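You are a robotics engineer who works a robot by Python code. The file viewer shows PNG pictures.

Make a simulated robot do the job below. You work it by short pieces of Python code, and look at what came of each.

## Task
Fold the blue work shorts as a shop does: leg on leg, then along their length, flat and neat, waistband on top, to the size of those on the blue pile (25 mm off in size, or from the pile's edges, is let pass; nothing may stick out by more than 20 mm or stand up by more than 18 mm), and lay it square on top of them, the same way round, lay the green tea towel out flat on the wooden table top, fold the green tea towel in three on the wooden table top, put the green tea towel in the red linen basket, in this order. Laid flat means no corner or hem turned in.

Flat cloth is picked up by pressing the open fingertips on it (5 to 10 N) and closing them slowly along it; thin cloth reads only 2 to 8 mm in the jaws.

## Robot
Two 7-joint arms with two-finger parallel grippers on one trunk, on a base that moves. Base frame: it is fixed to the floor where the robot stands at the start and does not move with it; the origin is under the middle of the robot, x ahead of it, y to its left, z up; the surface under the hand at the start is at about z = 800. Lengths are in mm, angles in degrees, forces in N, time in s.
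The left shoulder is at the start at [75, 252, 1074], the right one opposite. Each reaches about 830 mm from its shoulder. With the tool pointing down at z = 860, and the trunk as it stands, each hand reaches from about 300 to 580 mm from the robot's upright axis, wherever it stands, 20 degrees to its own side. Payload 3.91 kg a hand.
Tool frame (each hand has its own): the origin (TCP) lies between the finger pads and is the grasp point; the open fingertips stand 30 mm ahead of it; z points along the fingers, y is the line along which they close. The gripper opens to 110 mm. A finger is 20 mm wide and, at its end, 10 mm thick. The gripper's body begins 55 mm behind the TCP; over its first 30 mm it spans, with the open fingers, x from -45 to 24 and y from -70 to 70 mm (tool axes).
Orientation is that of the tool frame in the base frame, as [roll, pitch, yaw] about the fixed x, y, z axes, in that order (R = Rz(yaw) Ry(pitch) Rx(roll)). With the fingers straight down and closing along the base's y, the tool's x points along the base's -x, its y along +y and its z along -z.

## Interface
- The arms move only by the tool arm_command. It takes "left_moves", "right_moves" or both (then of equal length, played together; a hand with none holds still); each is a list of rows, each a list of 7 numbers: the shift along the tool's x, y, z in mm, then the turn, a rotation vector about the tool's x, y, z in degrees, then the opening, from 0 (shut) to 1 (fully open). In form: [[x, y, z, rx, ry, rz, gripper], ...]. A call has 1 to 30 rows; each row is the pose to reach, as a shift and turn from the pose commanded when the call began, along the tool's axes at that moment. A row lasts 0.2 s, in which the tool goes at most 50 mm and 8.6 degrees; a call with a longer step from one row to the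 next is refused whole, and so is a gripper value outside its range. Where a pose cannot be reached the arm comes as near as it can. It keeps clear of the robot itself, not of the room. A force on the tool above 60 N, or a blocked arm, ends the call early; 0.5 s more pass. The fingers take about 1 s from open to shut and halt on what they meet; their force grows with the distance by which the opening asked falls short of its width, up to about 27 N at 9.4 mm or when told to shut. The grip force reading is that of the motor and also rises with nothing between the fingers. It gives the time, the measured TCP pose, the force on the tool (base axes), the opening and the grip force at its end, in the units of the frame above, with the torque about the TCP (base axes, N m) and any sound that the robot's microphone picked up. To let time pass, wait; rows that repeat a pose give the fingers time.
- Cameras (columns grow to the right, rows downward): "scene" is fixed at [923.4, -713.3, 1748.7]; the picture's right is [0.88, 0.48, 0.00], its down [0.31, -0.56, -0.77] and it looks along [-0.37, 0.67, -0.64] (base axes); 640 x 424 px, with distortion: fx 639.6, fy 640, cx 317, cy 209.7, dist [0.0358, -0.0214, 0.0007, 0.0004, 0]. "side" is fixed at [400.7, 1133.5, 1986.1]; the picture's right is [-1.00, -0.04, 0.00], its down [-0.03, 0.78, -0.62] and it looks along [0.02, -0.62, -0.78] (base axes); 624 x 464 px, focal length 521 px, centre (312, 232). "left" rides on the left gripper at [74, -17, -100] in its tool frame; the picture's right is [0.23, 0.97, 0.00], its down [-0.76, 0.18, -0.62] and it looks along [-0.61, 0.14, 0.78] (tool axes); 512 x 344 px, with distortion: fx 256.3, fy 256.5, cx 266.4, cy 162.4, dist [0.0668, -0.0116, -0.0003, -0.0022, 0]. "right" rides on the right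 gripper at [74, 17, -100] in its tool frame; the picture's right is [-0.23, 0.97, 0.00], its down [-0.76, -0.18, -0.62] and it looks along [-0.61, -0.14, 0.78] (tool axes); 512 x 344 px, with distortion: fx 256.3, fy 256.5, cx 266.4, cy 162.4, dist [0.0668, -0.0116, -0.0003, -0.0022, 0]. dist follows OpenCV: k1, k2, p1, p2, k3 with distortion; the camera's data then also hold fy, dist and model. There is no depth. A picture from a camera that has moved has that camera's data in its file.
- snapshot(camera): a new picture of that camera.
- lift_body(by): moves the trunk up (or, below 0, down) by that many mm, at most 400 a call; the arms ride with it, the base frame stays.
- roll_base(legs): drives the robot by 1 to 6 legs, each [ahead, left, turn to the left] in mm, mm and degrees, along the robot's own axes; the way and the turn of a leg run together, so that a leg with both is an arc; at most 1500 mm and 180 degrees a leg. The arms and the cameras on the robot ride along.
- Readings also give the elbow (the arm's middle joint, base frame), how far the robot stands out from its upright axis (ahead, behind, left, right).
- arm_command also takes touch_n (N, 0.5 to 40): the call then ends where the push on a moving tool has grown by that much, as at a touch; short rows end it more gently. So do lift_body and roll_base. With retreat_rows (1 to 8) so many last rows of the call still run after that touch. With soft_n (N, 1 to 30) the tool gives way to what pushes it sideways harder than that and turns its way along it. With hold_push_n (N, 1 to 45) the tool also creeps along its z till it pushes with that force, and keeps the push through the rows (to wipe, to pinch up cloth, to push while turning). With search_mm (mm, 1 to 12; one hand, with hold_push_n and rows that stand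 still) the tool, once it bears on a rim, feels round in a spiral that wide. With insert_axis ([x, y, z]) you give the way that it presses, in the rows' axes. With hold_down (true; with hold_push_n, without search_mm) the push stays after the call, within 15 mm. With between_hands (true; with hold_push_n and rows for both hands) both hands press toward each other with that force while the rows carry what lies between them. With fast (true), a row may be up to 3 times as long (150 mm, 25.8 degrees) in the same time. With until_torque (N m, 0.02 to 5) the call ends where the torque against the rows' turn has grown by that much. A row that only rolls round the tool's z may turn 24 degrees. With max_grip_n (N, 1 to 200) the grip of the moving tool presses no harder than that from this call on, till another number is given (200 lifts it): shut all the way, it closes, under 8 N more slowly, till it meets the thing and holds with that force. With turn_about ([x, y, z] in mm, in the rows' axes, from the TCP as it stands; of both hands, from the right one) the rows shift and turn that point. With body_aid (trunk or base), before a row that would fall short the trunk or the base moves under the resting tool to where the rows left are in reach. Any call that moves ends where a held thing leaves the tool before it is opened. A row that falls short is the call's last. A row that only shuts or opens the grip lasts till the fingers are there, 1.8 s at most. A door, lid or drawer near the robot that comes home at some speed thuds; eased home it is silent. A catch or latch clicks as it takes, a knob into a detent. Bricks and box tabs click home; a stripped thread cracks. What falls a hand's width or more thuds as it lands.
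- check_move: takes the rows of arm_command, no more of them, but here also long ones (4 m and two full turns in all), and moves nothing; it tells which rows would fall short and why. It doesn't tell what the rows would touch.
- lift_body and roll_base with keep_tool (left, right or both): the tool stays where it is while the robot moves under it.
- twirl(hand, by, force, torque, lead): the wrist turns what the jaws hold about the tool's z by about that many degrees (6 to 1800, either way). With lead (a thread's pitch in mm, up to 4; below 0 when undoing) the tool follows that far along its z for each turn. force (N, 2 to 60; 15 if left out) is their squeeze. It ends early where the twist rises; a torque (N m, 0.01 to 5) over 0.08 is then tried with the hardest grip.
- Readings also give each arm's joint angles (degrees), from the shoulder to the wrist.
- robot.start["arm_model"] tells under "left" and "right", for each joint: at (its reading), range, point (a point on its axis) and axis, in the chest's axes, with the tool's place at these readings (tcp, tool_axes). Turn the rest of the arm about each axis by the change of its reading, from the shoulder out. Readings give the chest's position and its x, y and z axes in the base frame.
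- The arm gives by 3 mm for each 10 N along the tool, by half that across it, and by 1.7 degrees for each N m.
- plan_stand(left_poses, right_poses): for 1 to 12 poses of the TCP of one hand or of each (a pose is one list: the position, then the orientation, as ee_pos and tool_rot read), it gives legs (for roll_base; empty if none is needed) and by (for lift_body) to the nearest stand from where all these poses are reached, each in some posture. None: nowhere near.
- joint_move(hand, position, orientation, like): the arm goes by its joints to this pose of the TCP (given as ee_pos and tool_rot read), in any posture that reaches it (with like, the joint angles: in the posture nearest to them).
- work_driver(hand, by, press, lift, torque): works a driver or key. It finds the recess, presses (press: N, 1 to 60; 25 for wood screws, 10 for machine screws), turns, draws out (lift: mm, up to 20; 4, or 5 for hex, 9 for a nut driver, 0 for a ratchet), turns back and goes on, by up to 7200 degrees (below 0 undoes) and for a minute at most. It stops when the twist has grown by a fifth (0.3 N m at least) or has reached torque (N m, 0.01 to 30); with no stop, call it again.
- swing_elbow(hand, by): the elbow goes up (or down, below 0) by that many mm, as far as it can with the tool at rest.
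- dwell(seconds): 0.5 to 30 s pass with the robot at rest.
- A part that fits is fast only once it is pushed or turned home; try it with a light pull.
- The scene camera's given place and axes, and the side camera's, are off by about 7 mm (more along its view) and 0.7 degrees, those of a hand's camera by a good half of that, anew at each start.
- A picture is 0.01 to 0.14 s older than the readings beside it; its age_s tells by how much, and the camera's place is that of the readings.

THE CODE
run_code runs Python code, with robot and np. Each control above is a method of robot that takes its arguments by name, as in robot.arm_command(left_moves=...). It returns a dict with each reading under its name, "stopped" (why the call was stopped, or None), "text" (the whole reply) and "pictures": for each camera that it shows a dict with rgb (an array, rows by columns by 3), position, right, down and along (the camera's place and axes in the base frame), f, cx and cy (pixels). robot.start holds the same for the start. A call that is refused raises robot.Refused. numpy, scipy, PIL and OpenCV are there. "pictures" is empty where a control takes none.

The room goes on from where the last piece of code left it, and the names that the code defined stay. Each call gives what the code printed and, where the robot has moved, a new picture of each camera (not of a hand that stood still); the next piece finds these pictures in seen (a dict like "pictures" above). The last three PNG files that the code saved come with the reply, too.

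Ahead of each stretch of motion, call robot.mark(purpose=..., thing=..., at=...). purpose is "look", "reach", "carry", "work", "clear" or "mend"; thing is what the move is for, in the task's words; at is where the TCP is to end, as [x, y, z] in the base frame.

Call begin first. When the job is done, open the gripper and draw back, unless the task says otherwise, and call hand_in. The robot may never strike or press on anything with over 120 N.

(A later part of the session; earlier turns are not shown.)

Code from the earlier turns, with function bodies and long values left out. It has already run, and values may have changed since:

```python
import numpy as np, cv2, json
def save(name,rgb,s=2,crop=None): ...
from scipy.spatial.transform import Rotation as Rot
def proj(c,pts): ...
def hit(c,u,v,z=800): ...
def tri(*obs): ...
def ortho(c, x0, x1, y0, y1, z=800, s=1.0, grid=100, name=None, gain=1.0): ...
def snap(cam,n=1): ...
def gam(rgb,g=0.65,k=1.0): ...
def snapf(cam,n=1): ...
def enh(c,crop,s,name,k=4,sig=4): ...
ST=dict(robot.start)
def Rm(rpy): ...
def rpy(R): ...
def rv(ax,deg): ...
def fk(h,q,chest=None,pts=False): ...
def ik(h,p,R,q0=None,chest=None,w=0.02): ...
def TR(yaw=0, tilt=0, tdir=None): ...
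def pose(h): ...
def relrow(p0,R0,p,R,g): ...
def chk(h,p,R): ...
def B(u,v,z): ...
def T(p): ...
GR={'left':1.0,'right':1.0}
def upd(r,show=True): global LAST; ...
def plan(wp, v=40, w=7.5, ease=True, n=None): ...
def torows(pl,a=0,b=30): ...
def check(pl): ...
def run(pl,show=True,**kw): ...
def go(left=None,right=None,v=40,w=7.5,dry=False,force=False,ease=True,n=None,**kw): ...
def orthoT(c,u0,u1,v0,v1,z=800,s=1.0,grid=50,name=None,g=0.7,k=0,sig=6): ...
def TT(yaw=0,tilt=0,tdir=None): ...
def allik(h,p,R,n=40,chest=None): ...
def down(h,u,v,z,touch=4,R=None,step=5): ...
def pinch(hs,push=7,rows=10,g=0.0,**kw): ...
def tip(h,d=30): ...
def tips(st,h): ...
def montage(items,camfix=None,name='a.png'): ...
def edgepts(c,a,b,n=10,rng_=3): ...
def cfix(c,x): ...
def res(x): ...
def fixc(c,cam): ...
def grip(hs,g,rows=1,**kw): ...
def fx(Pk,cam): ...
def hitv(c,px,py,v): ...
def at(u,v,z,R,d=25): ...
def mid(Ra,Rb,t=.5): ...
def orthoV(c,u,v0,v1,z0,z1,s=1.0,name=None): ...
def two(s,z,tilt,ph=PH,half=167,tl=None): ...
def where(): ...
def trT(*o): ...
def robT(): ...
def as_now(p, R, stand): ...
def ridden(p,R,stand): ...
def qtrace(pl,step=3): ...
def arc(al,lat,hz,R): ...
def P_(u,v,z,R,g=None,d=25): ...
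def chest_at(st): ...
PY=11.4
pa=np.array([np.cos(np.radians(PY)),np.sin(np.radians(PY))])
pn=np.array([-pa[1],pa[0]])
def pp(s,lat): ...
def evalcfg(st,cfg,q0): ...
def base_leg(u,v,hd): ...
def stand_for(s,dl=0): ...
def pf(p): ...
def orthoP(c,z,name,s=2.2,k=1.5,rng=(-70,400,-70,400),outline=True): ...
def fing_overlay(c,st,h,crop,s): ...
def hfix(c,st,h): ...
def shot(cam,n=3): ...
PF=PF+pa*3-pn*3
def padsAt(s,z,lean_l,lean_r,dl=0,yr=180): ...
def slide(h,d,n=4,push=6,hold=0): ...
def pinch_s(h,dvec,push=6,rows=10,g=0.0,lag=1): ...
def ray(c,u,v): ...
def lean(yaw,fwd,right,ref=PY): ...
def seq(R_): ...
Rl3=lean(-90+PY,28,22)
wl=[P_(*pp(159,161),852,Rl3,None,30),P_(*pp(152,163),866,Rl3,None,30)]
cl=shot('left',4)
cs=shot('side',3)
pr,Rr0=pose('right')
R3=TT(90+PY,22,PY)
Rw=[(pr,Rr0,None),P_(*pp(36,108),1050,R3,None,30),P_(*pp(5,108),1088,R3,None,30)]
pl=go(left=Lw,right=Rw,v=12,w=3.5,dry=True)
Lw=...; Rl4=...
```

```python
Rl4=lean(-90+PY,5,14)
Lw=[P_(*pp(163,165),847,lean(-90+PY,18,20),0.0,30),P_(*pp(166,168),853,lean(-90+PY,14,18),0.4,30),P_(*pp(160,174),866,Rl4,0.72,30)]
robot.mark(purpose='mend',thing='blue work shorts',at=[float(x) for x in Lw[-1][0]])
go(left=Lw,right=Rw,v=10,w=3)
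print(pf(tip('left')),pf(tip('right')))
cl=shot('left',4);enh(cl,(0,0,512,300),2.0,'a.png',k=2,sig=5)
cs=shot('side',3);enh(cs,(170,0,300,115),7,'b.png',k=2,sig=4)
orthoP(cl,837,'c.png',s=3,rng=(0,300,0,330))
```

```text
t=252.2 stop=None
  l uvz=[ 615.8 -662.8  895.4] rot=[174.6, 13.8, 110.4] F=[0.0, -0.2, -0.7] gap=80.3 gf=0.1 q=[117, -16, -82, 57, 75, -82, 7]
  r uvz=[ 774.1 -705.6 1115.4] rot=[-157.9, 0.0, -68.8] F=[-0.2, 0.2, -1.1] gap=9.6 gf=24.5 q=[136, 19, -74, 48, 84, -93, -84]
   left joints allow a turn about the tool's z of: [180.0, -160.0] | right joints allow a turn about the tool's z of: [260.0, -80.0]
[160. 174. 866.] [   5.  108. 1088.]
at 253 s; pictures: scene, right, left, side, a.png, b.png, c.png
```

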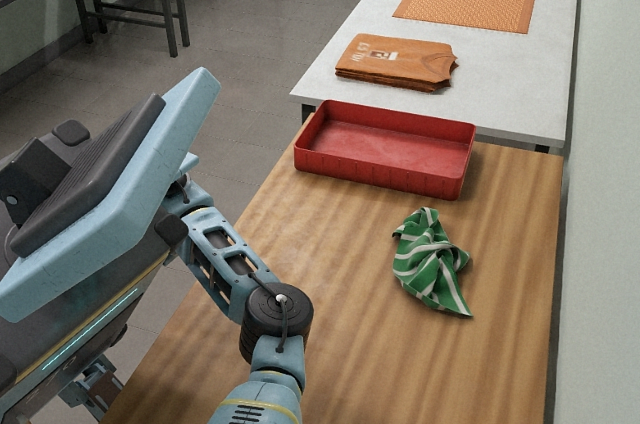

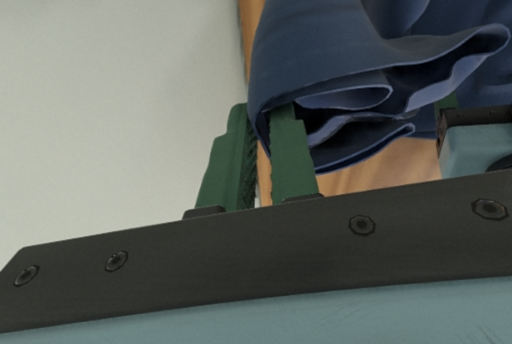

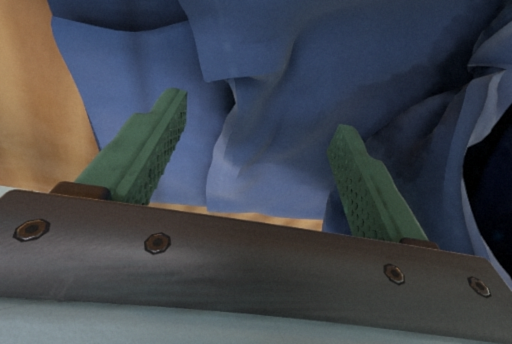

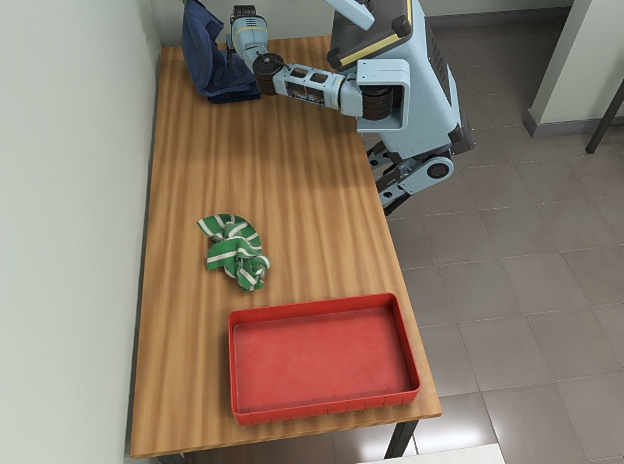

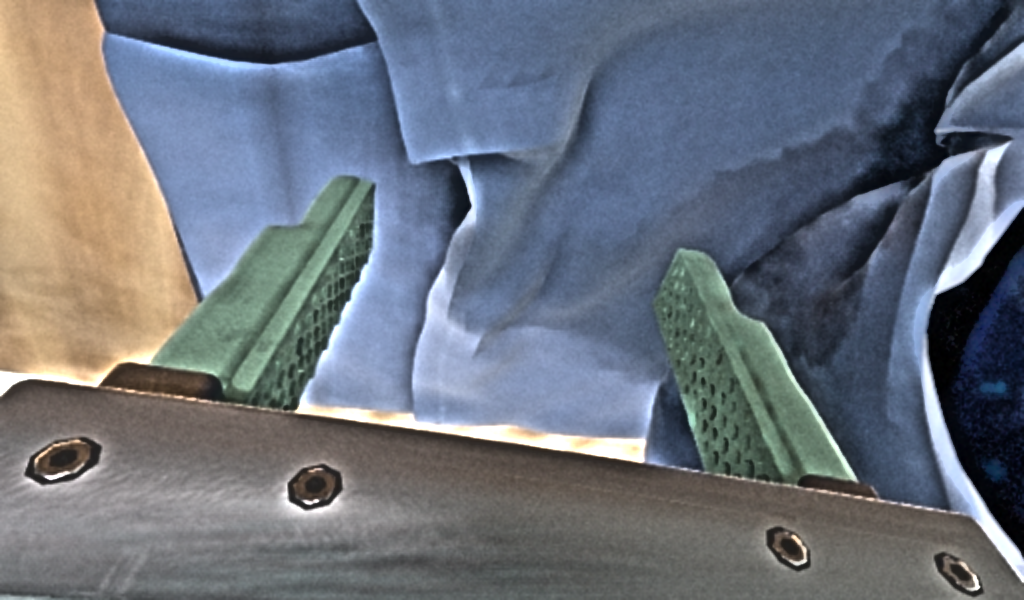

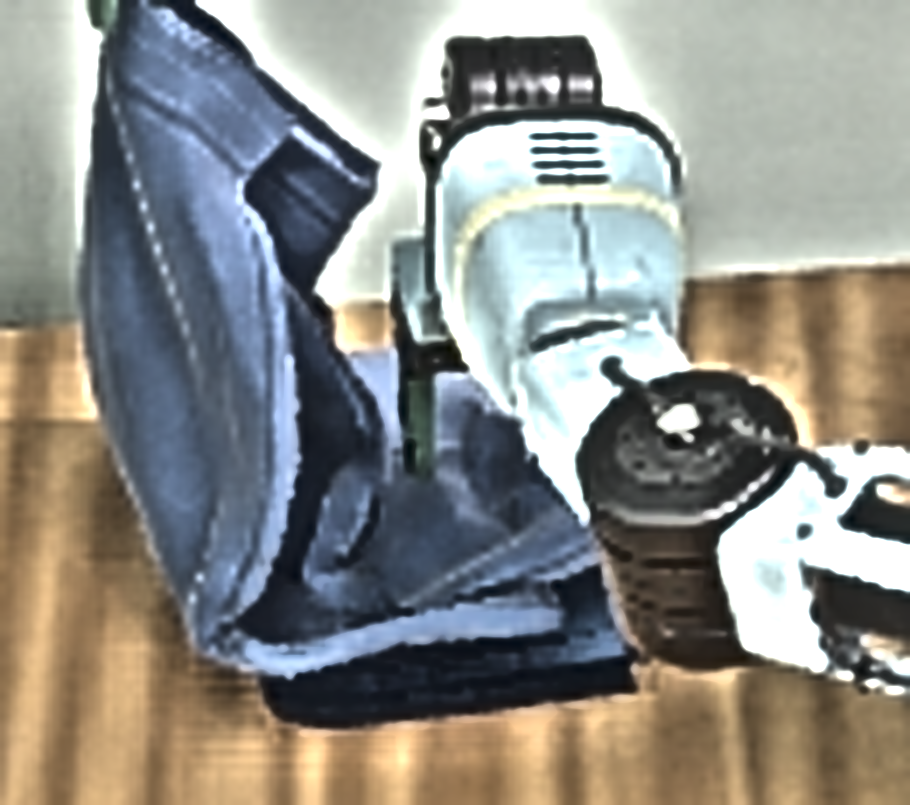

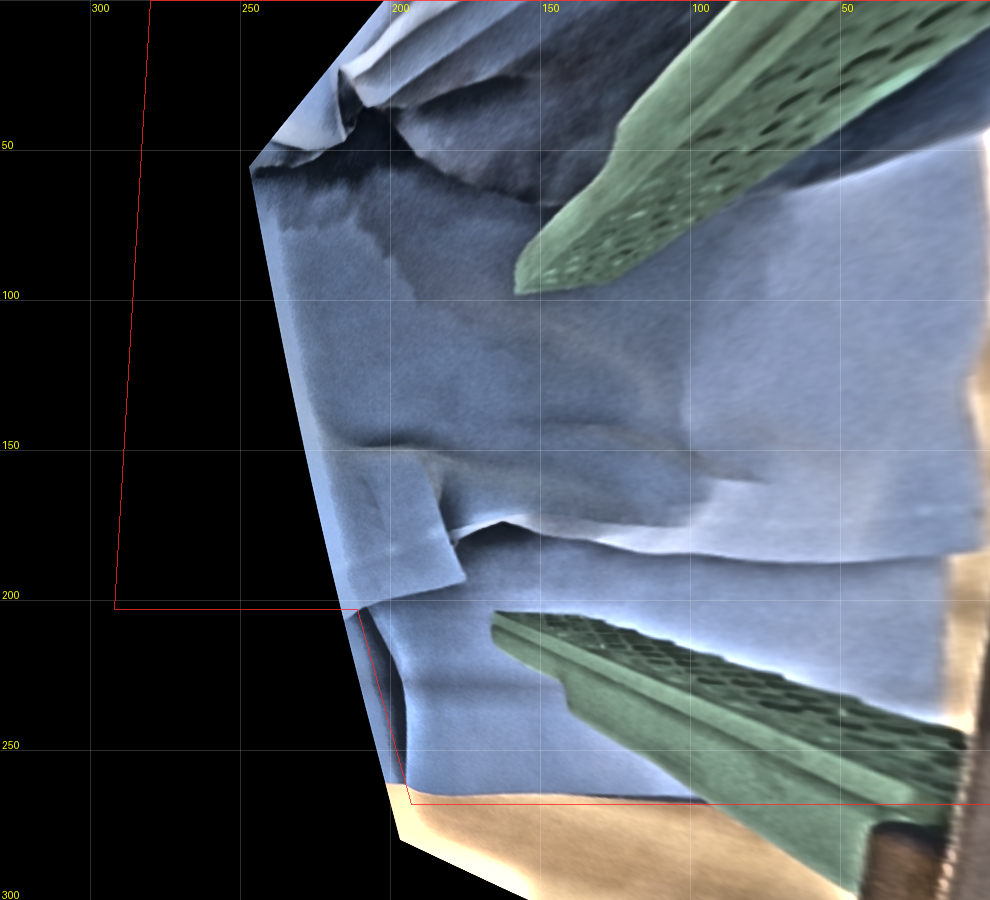

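```python
Rl4=lean(-90+PY,4.3,14)
w2=P_(*pp(157,172),824,Rl4,None,30)
robot.mark(purpose='mend',thing='blue work shorts',at=[float(x) for x in w2[0]])
go(left=[P_(*pp(157,173),848,Rl4,0.815,30)],v=10)
r=down('left',*T(w2[0]),touch=6,step=2.5)
print(pf(tip('left')))
cl=shot('left',4);enh(cl,(100,20,420,220),3.2,'a.png',k=2,sig=5)
```

```text
t=254.3 stop=None
  l uvz=[ 620.9 -662.9  877.2] rot=[176.0, 13.9, 110.7] F=[0.4, 0.2, -0.3] gap=88.3 gf=0.0 q=[116, -16, -84, 55, 76, -80, 5]
  r uvz=[ 774.2 -705.6 1115.2] rot=[-157.9, 0.0, -68.8] F=[-0.2, 0.1, -1.0] gap=9.6 gf=24.5 q=[136, 19, -74, 48, 84, -93, -84]
   left joints allow a turn about the tool's z of: [170.0, -170.0]
t=256.3 stop=stopped in row 7 (left hand): the force on the tool changed by as much as was asked; the commanded pose now lies on the row's line, as far along as the tool got
  l uvz=[ 620.1 -663.8  865.8] rot=[176.0, 14.0, 110.8] F=[1.0, 0.1, 1.9] gap=88.3 gf=0.0 q=[115, -16, -84, 55, 75, -79, 5]
  r uvz=[ 774.  -705.5 1115.2] rot=[-157.9, 0.0, -68.8] F=[-0.5, 0.2, -1.1] gap=9.6 gf=25.5 q=[136, 19, -74, 48, 84, -93, -84]
   left joints allow a turn about the tool's z of: [170.0, -170.0] | stopped in row 7 (left hand): the force on the tool changed by as much as was asked; the commanded pose now lies on the row's line, as far along as the tool got
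[157. 172. 837.]
at 256 s; pictures: scene, left, side, a.png
```

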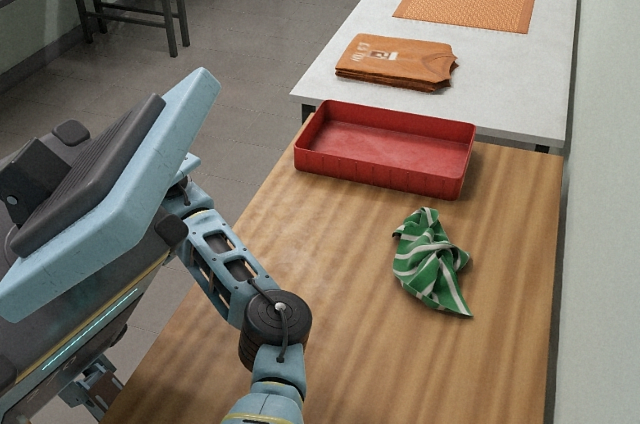

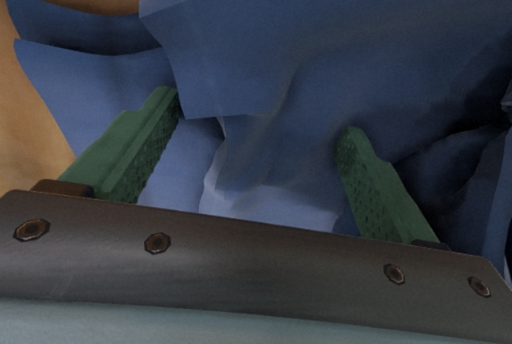

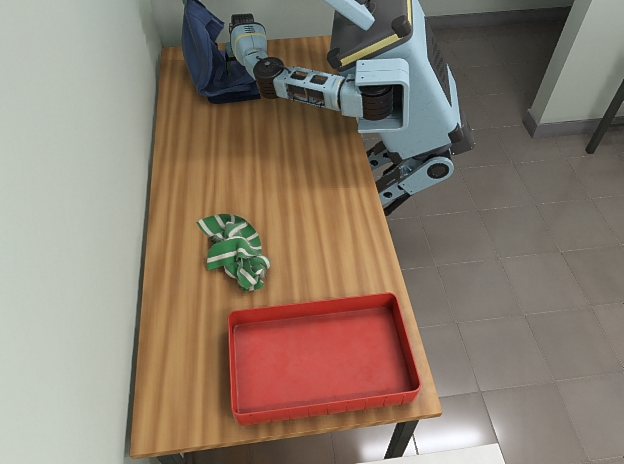

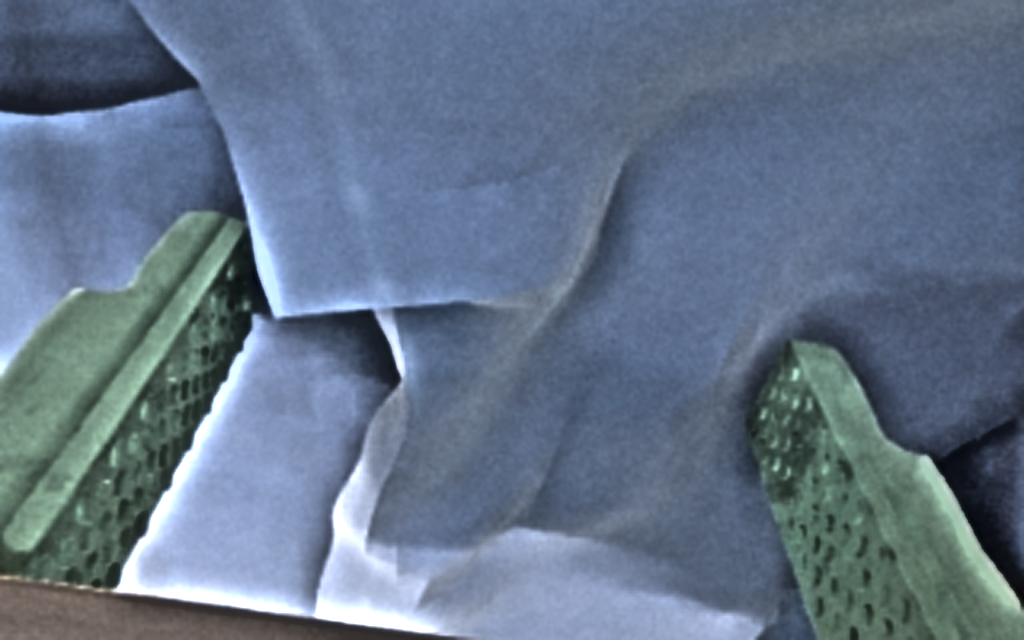

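```python
def relrows(h,poses):
    p0,R0=pose(h);out=[]
    for p,R,g in poses:
        out.append([float(x) for x in np.r_[R0.T@(p-p0),np.degrees(Rot.from_matrix(R0.T@R).as_rotvec()),g]])
    return out
t0=tip('left');p0,R0=pose('left');ax=B(*pn,0)   # roll axis: the pile's lateral direction
g0=88.3;gs=np.linspace(g0,9,15)[1:]
ps=[(p0,R0,GR['left'])]*2
for g in gs:
    th=min(np.degrees(np.arcsin(7.2/(g+10))),17)-4.2
    R=rv(ax,-th)@R0
    t=t0+B(*(pa*(g0-g)/2),0)+np.array([0,0,0.6*(g0-g)/g0])
    ps.append((t-R[:,2]*30,R,max(0,GR['left']-(g0-g)/110)))
ps+= [(ps[-1][0],ps[-1][1],0.0)]*3
print(T(ps[-1][0]+ps[-1][1][:,2]*100)-T(ps[-1][0]), pf(ps[-1][0]+ps[-1][1][:,2]*30))
rows=relrows('left',ps)
print(robot.check_move(left_moves=rows)['text'])
```

```text
[ 32.34580354 -18.13382561 -92.87041166] [117. 172. 837.]
every row is in reach
at 256 s; pictures: scene, side
```

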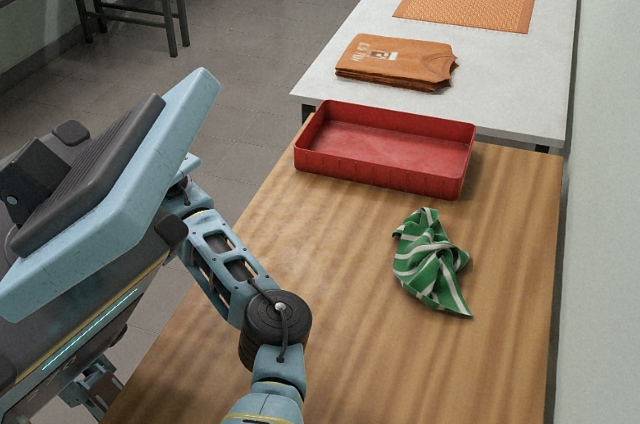

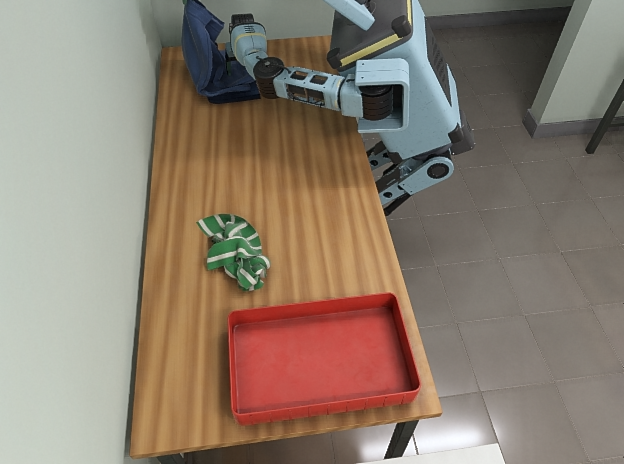

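```python
robot.mark(purpose='mend',thing='blue work shorts',at=[float(x) for x in ps[-1][0]])
r=upd(robot.arm_command(left_moves=rows,hold_push_n=7));GR['left']=0.0
print(pf(tip('left')))
cl=shot('left',4);enh(cl,(60,0,460,260),2.6,'a.png',k=2,sig=5)
cs=shot('side',3);enh(cs,(170,0,300,115),7,'b.png',k=2,sig=4)
```

```text
t=260.5 stop=None
  l uvz=[ 651.7 -657.8  865.2] rot=[162.8, 13.8, 107.4] F=[-2.1, -0.9, 6.2] gap=7.8 gf=15.0 q=[116, -16, -89, 56, 66, -77, 7]
  r uvz=[ 773.5 -705.5 1115.8] rot=[-157.9, 0.0, -68.8] F=[-0.4, 0.0, -0.5] gap=9.6 gf=25.8 q=[136, 19, -74, 48, 84, -93, -84]
   left joints allow a turn about the tool's z of: [70.0, -170.0]
[119. 172. 837.]
at 261 s; pictures: scene, left, side, a.png, b.png
```

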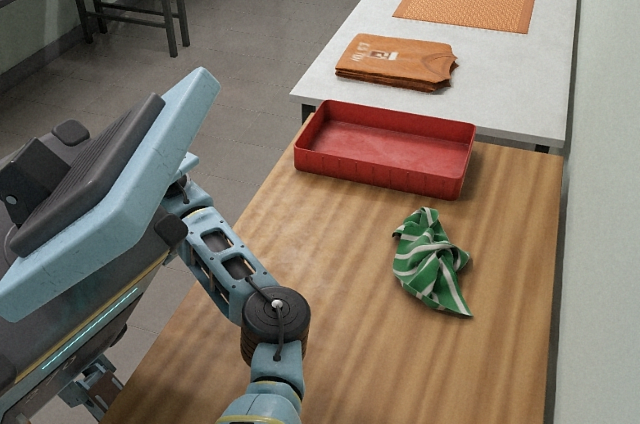

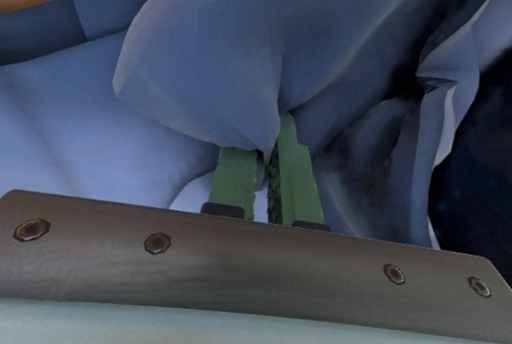

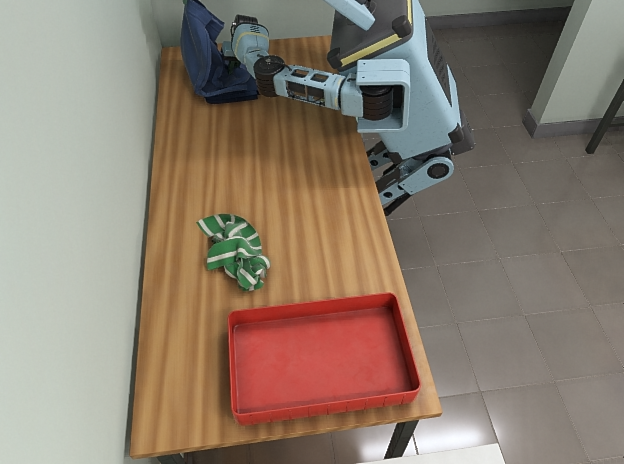

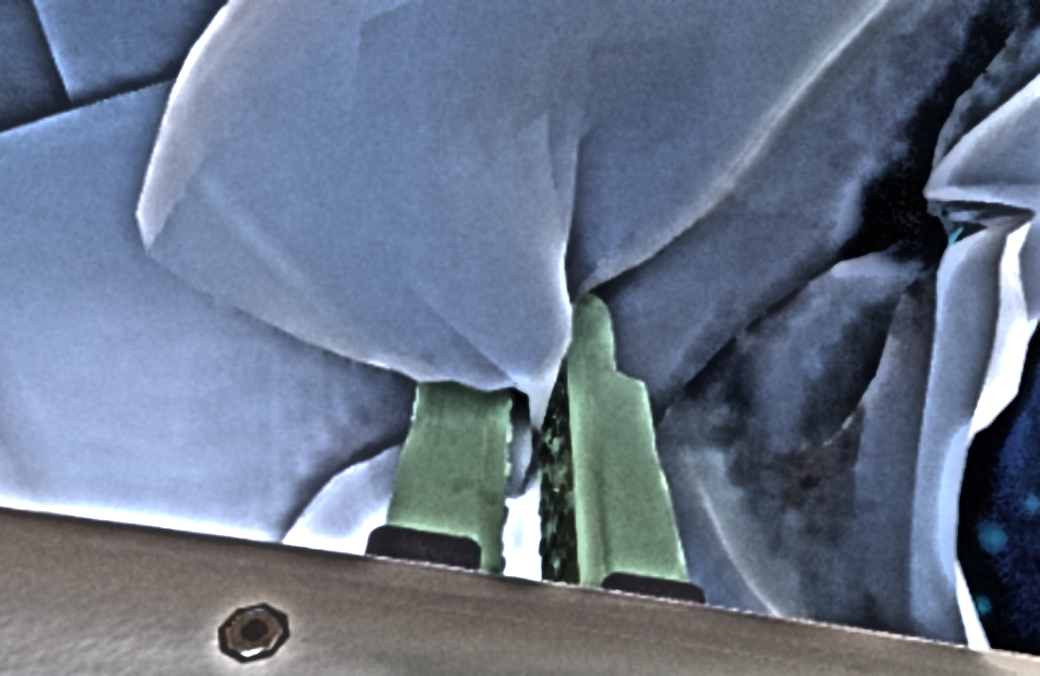

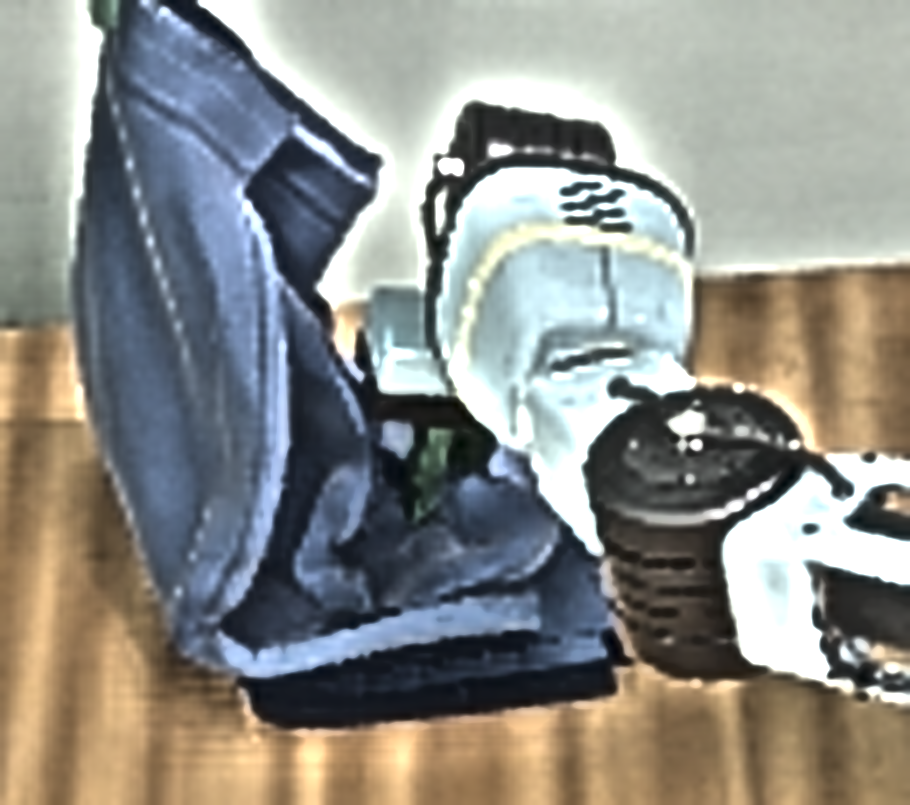

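```python
cs=shot('side',6);cl=shot('left',4);cr=shot('right',4)
orthoP(cs,803,'a.png',s=2.2,k=1.0)
orthoP(cl,829,'b.png',s=2.2,k=1.5)
enh(cr,(200,0,512,220),3.2,'c.png',k=2,sig=5)
print(ST['left_opening'] if 'left_opening' in ST else [k for k in ST])
```

```text
['stopped', 'text', 'time_s', 'left_ee_pos', 'left_tool_rot', 'left_ft_force', 'left_torque', 'left_finger_gap', 'left_finger_force', 'left_joint angles', 'left_elbow', 'right_ee_pos', 'right_tool_rot', 'right_ft_force', 'right_torque', 'right_finger_gap', 'right_finger_force', 'right_joint angles', 'right_elbow', 'trunk travel left (down, up)', 'robot x, y, heading', 'stands out', 'chest position', 'chest axes', 'pictures', 'arm_model', "left joints allow a turn about the tool's z of", 'stopped in row 6 (left hand)', 'left_mean force', 'right_mean force', "right joints allow a turn about the tool's z of", 'taken', 'stopped in row 5 (left hand)', 'stopped in row 7 (left hand)', 'stopped in row 8 (left hand)', 'stopped in row 9 (left hand)', 'stopped in row 12 (right hand)', 'stopped in row 15 (right hand)', 'stopped in row 11 (right hand)', 'stopped in row 4 (left hand)']
at 261 s; pictures: a.png, b.png, c.png
```

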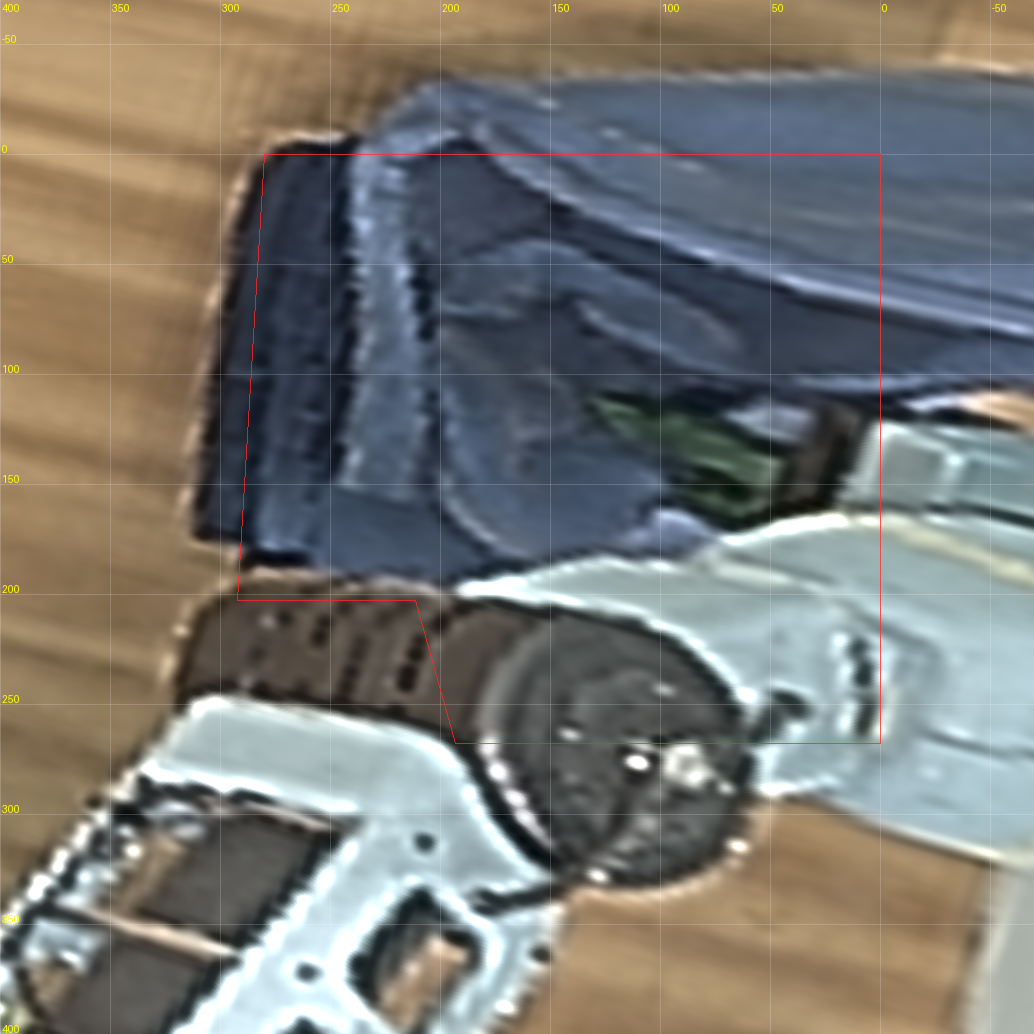

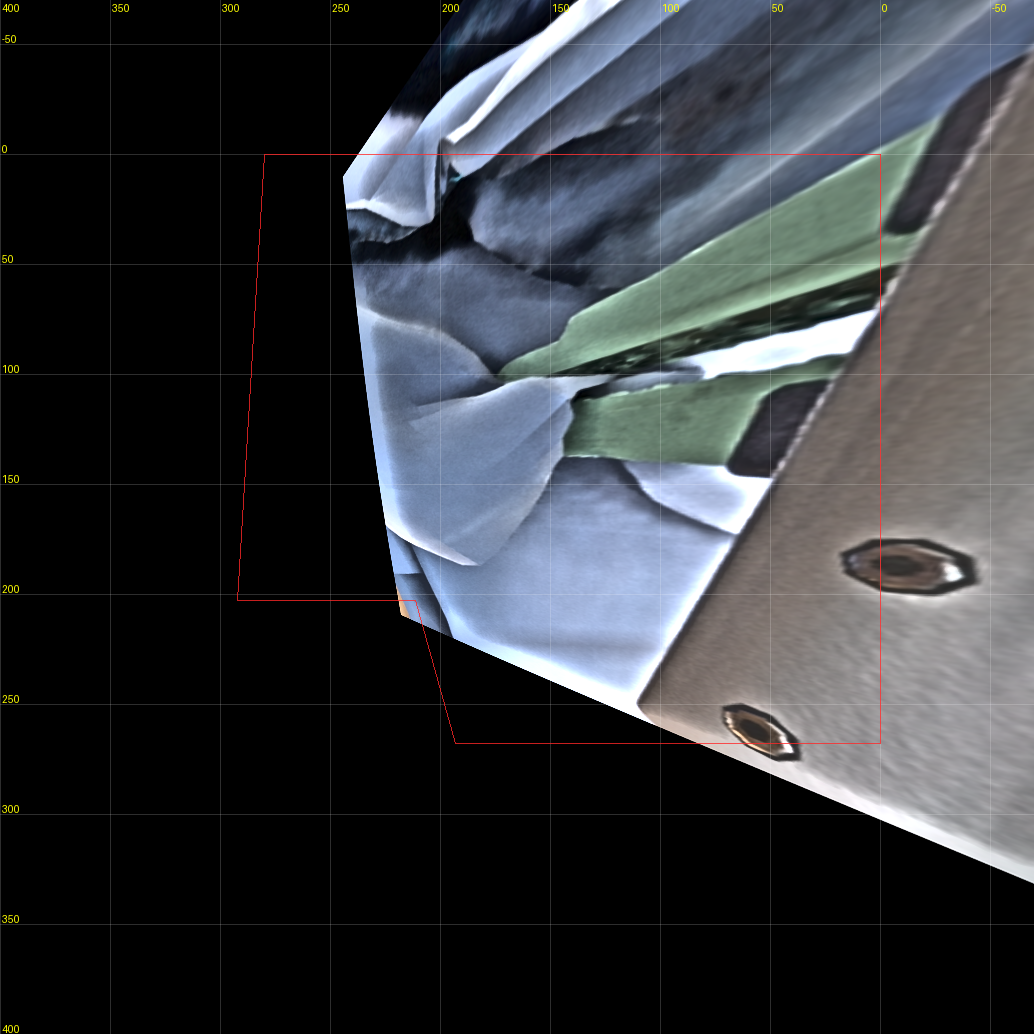

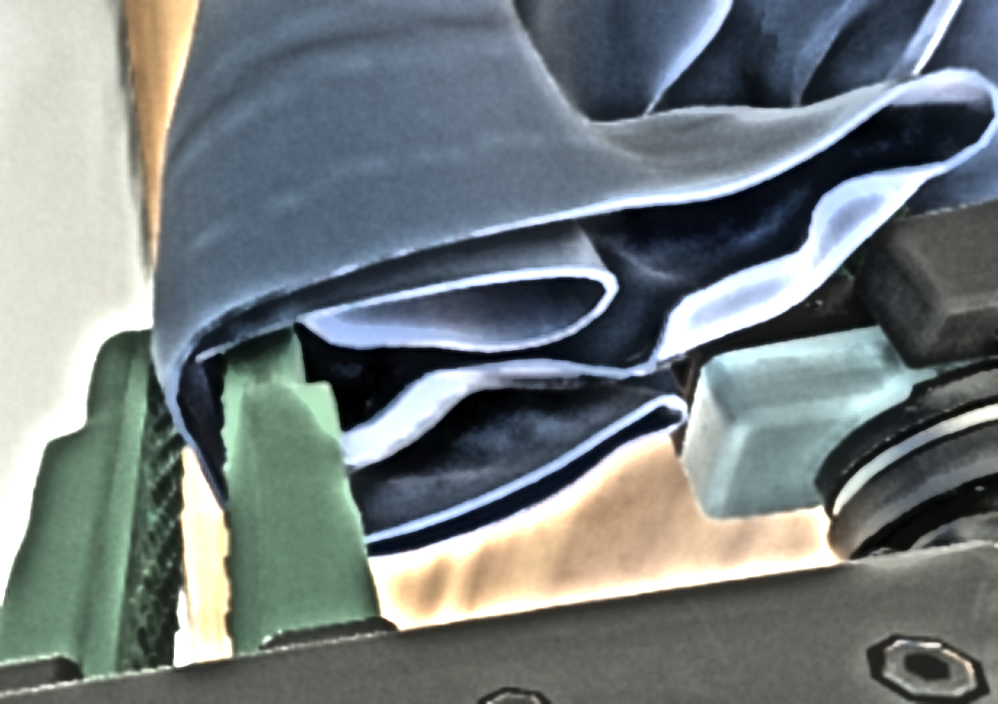

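```python
p0=pose('left')[0]
wl=[(p0+B(*(-pa*3),10),None,None),(p0+B(*(-pa*30+pn*3),12),None,None)]
robot.mark(purpose='work',thing='blue work shorts',at=[float(x) for x in wl[-1][0]])
go(left=wl,v=6)
print(pf(tip('left')))
cl=shot('left',4);enh(cl,(0,0,512,300),2.0,'a.png',k=2,sig=5)
cs=shot('side',4);enh(cs,(170,0,300,115),7,'b.png',k=2,sig=4)
orthoP(cs,835,'c.png',s=2.2,k=1.0)
```

```text
t=262.4 stop=None
  l uvz=[ 623.4 -661.5  874.2] rot=[162.7, 13.7, 107.4] F=[1.7, 0.5, -0.8] gap=7.4 gf=14.6 q=[117, -16, -88, 62, 66, -80, 12]
  r uvz=[ 774.2 -705.5 1115.3] rot=[-157.9, 0.0, -68.8] F=[-0.4, 0.0, -0.6] gap=9.6 gf=25.1 q=[136, 19, -74, 48, 84, -93, -84]
   left joints allow a turn about the tool's z of: [60.0, -160.0]
[147. 174. 846.]
at 262 s; pictures: scene, left, side, a.png, b.png, c.png
```

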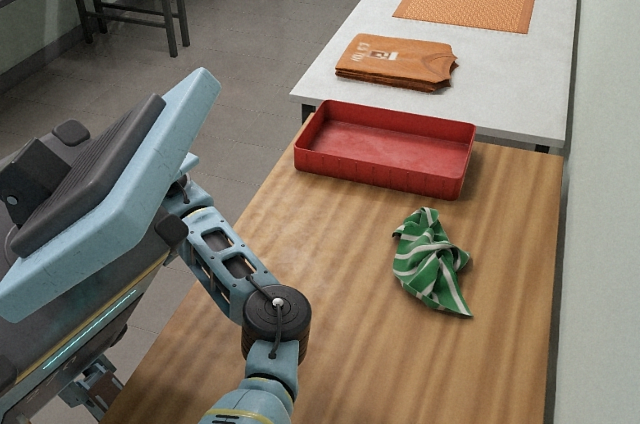

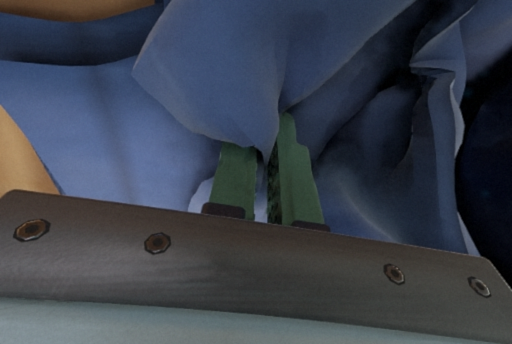

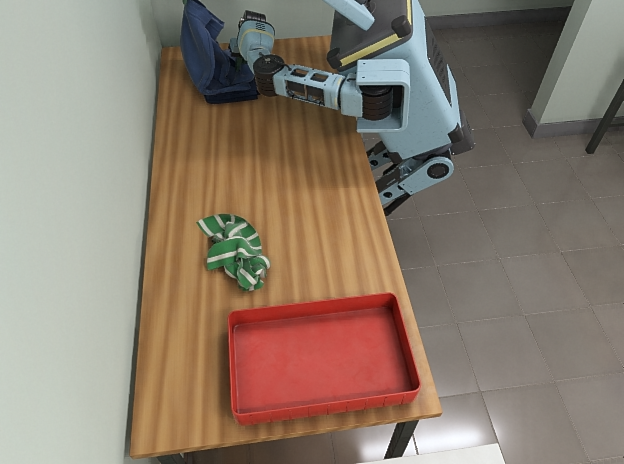

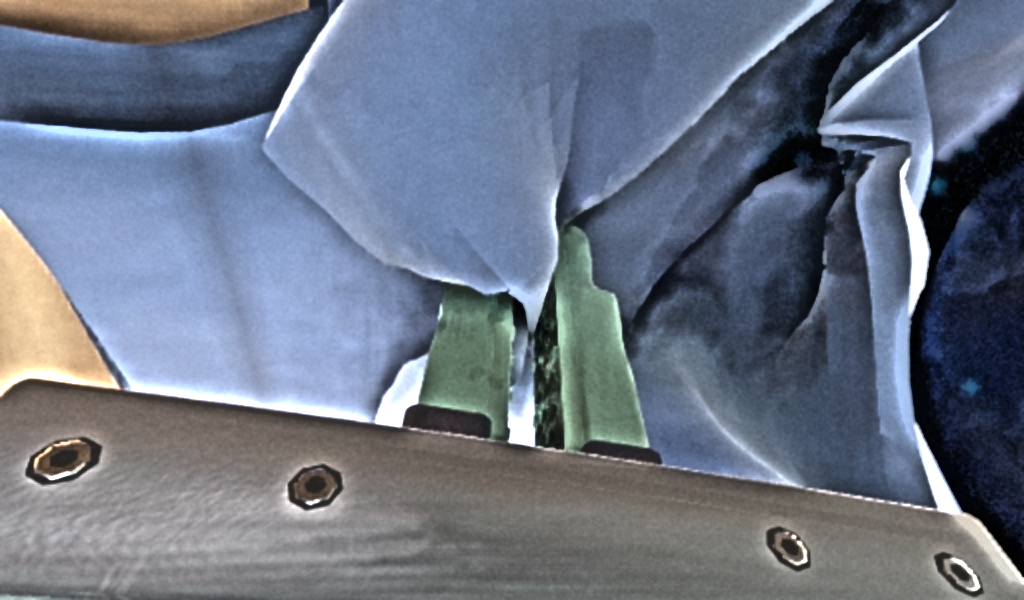

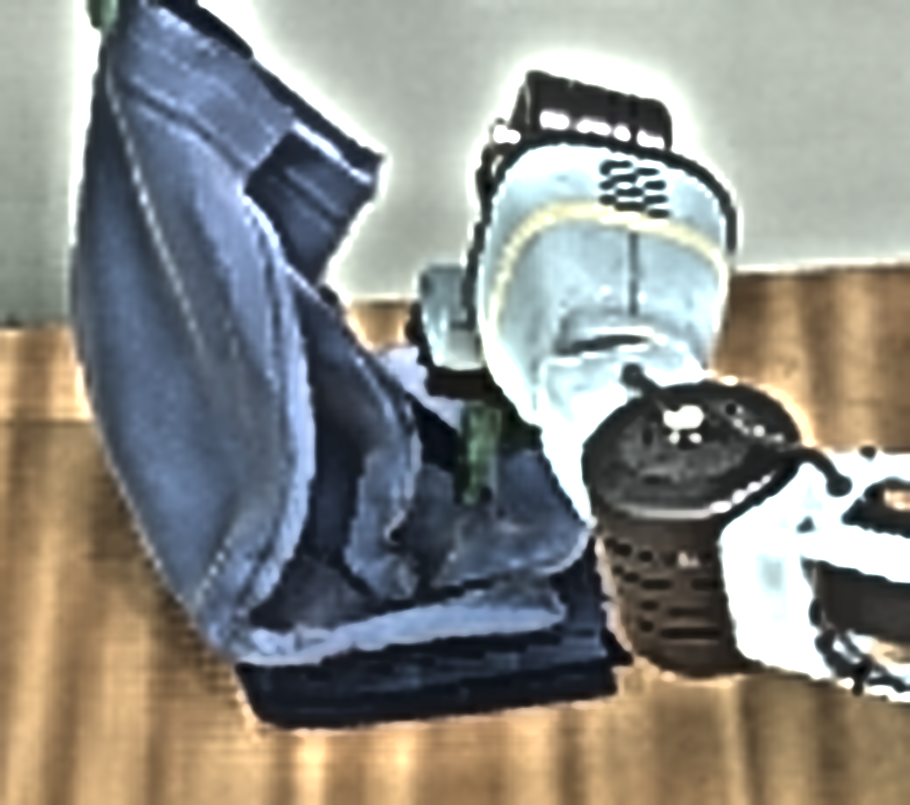

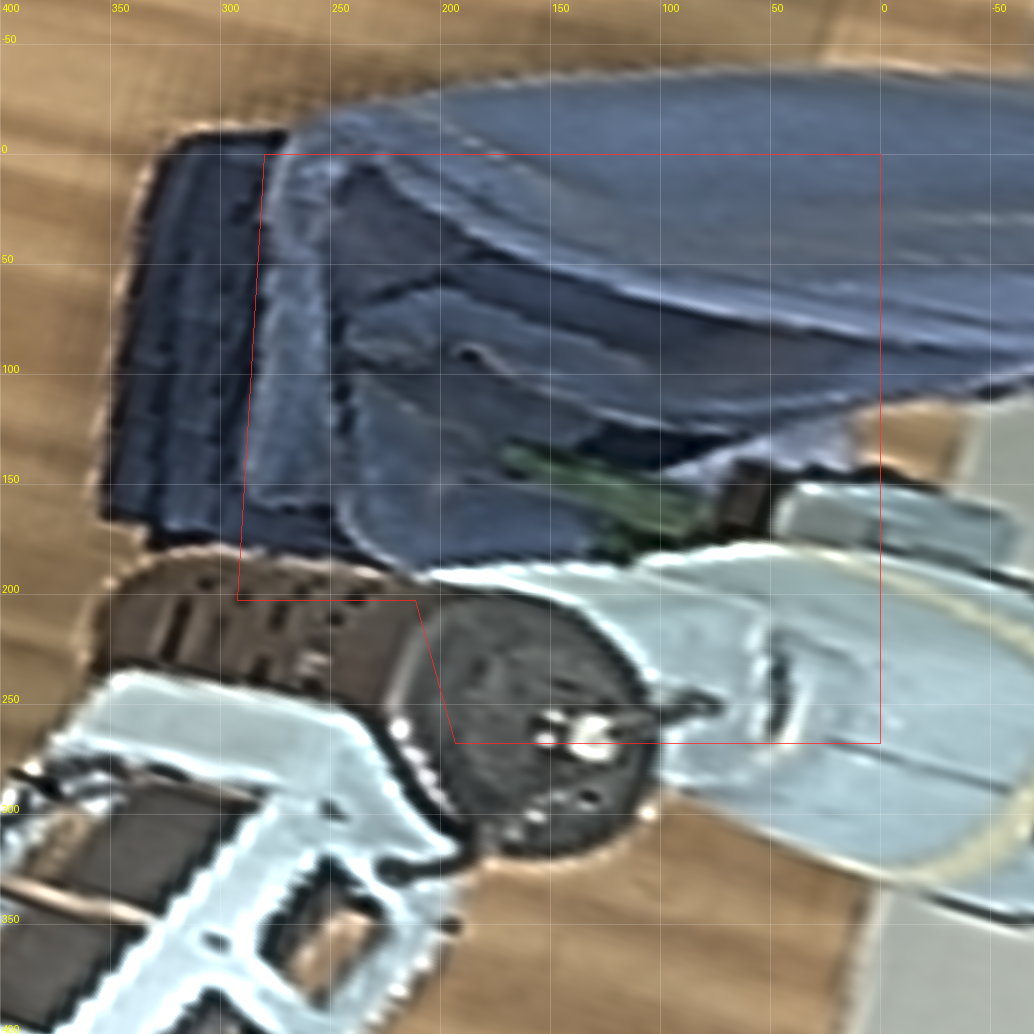

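```python
orthoP(cl,829,'c.png',s=3,rng=(0,300,0,330))
cr=shot('right',4)
orthoP(cr,829,'b.png',s=2.2)
```

```text
at 262 s; pictures: c.png, b.png
```

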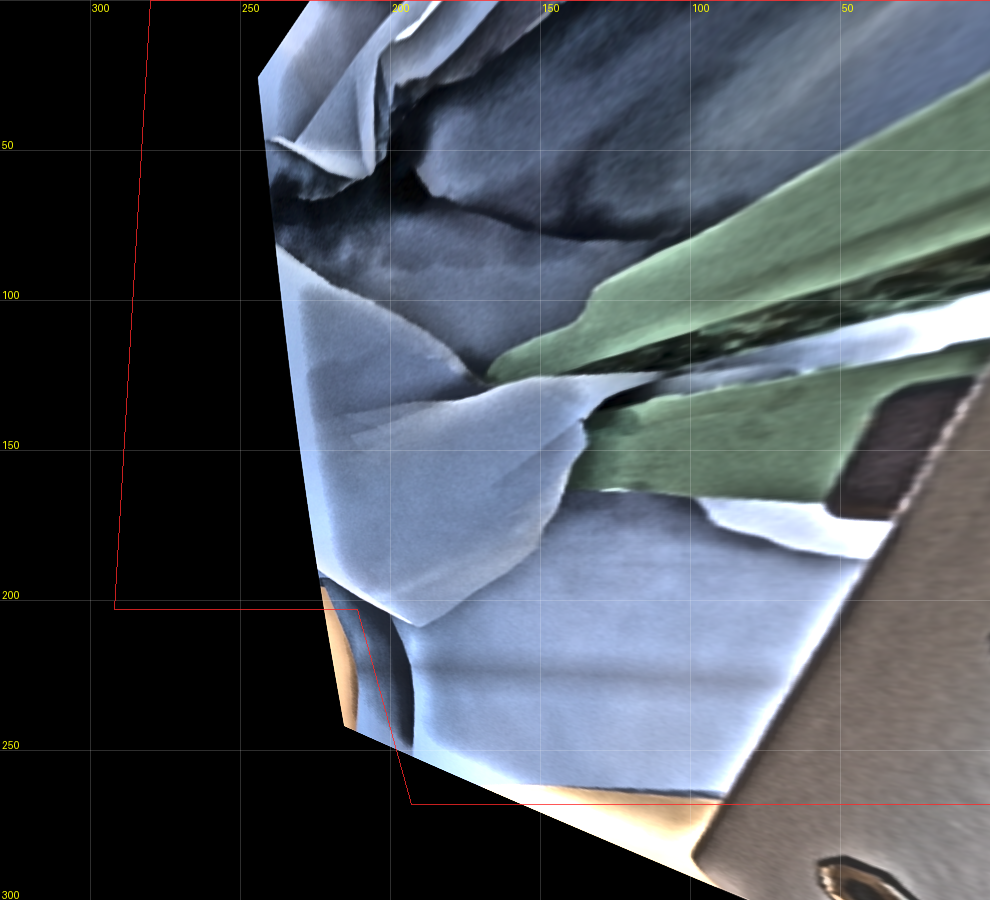

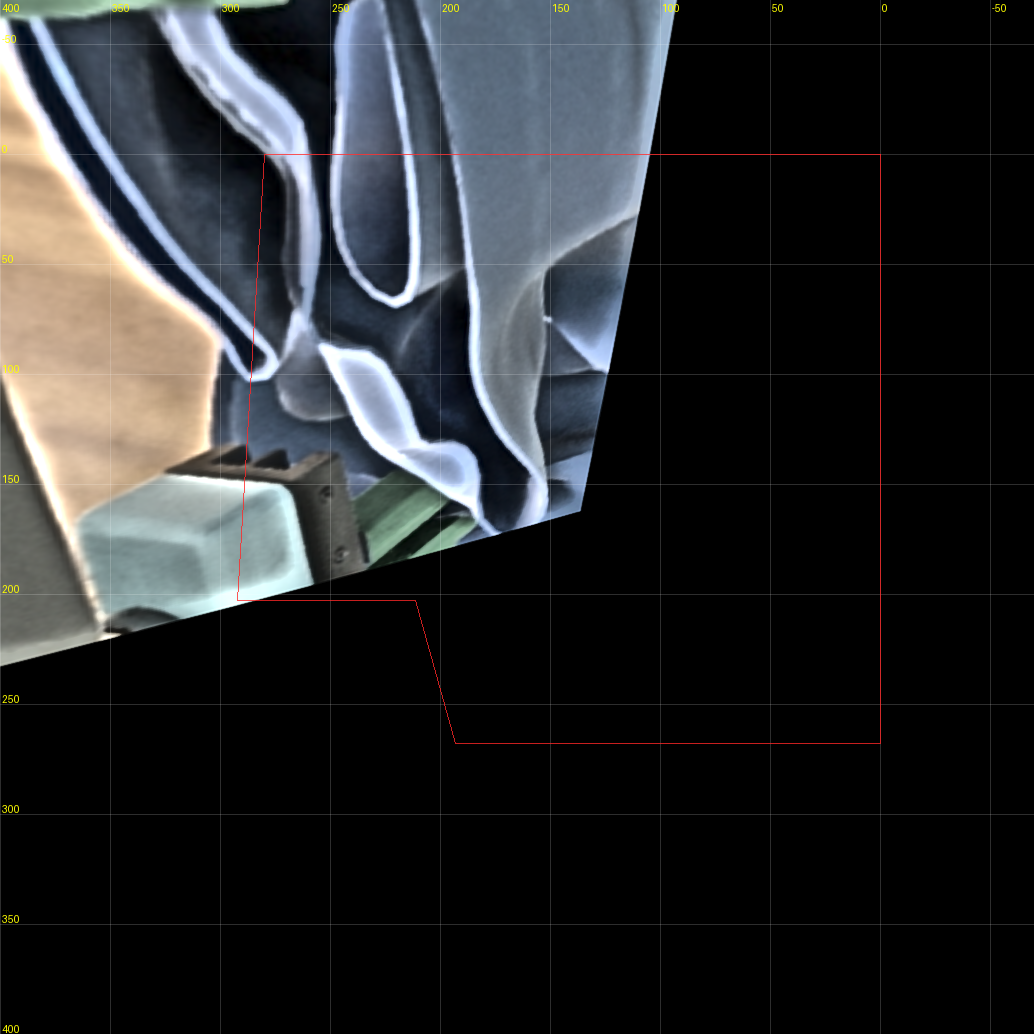

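```python
PF_old,PY_old=PF.copy(),PY
PF=pp(0,4.5);PY=9.0
pa=np.array([np.cos(np.radians(PY)),np.sin(np.radians(PY))]);pn=np.array([-pa[1],pa[0]])
print(pf(tip('left')),pf(tip('right')))
s0,l0,z0=pf(tip('left'))
pl_,Rl0=pose('left');pr,Rr0=pose('right')
Ra=lean(-90+PY,2,19,PY)
Lw=[(pl_+B(*(-pa*8),0),Rl0,0.0),P_(*pp(s0+8+12,l0),847,mid(Rl0,Ra,.6),0.25,30),P_(*pp(s0+8+24,l0),846,Ra,0.45,30),P_(*pp(s0+100,l0+4),846,lean(-90+PY,1,22,PY),0.45,30),P_(*pp(s0+105,l0+40),900,lean(-90+PY,0,22,PY),0.5,30),P_(*pp(215,330),1000,TT(-65,14,-70),0.9,25)]
R3=TT(90+PY,22,PY)
sr,lr,zr=pf(tip('right'))
Rw=[P_(*pp(sr+10,lr),zr-12,R3,None,30)]*6
pl=go(left=Lw,right=Rw,v=13,w=4,dry=True)
```

```text
[154. 163. 846.] [   9.  103. 1088.]
rows 30 CHECK: every row is in reach
at 262 s; pictures: scene, side
```

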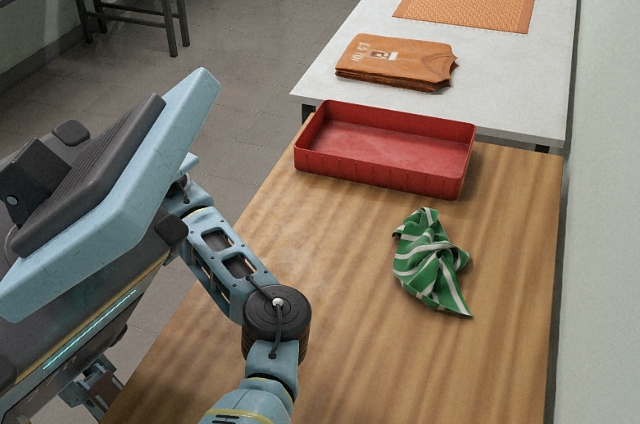

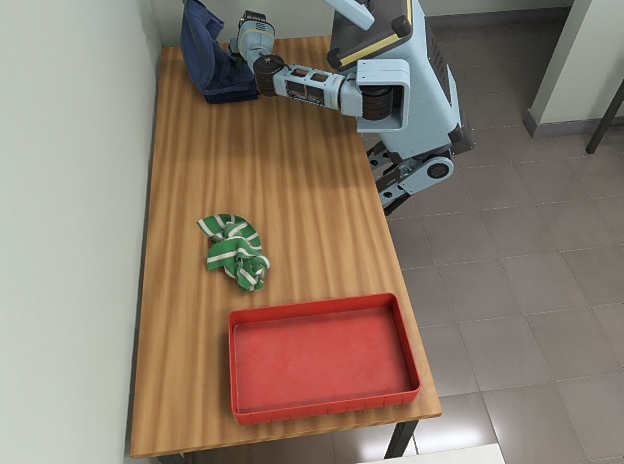

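```python
robot.mark(purpose='work',thing='blue work shorts',at=[float(x) for x in Lw[3][0]])
go(left=Lw[:4],right=Rw[:4],v=11,w=4)
Lv=[P_(*pp(s0+102,l0+30),885,lean(-90+PY,0,22,PY),0.5,30),P_(*pp(170,320),990,TT(-68,12,-72),0.9,25)]
robot.mark(purpose='clear',thing='blue work shorts',at=[float(x) for x in Lv[-1][0]])
go(left=Lv,v=30)
cl=shot('left',4);enh(cl,(0,0,512,300),2.0,'a.png',k=2,sig=5)
cs=shot('side',4);enh(cs,(170,0,300,115),7,'b.png',k=2,sig=4)
orthoP(cl,833,'c.png')
```

```text
t=265.5 stop=None
  l uvz=[ 531.4 -667.9  873.5] rot=[178.6, 21.7, 108.4] F=[0.5, 0.0, -0.9] gap=48.0 gf=0.3 q=[111, -10, -83, 79, 70, -77, 20]
  r uvz=[ 764.7 -707.1 1104.1] rot=[-158.0, -0.1, -71.1] F=[-0.2, -0.1, -1.1] gap=9.6 gf=24.9 q=[135, 22, -74, 55, 84, -93, -79]
   left joints allow a turn about the tool's z of: [190.0, -160.0] | right joints allow a turn about the tool's z of: [250.0, -90.0]
t=268.2 stop=None
  l uvz=[ 590.5 -507.8 1013.9] rot=[-178.9, 12.3, 121.9] F=[0.2, 0.1, -0.1] gap=99.8 gf=0.0 q=[123, 10, -71, 94, 88, -98, 28]
  r uvz=[ 764.6 -706.7 1103.6] rot=[-158.0, -0.1, -71.1] F=[-0.4, -0.1, -0.6] gap=9.6 gf=25.3 q=[135, 22, -74, 55, 84, -93, -79]
   left joints allow a turn about the tool's z of: [200.0, -140.0]
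at 268 s; pictures: scene, right, left, side, a.png, b.png, c.png
```

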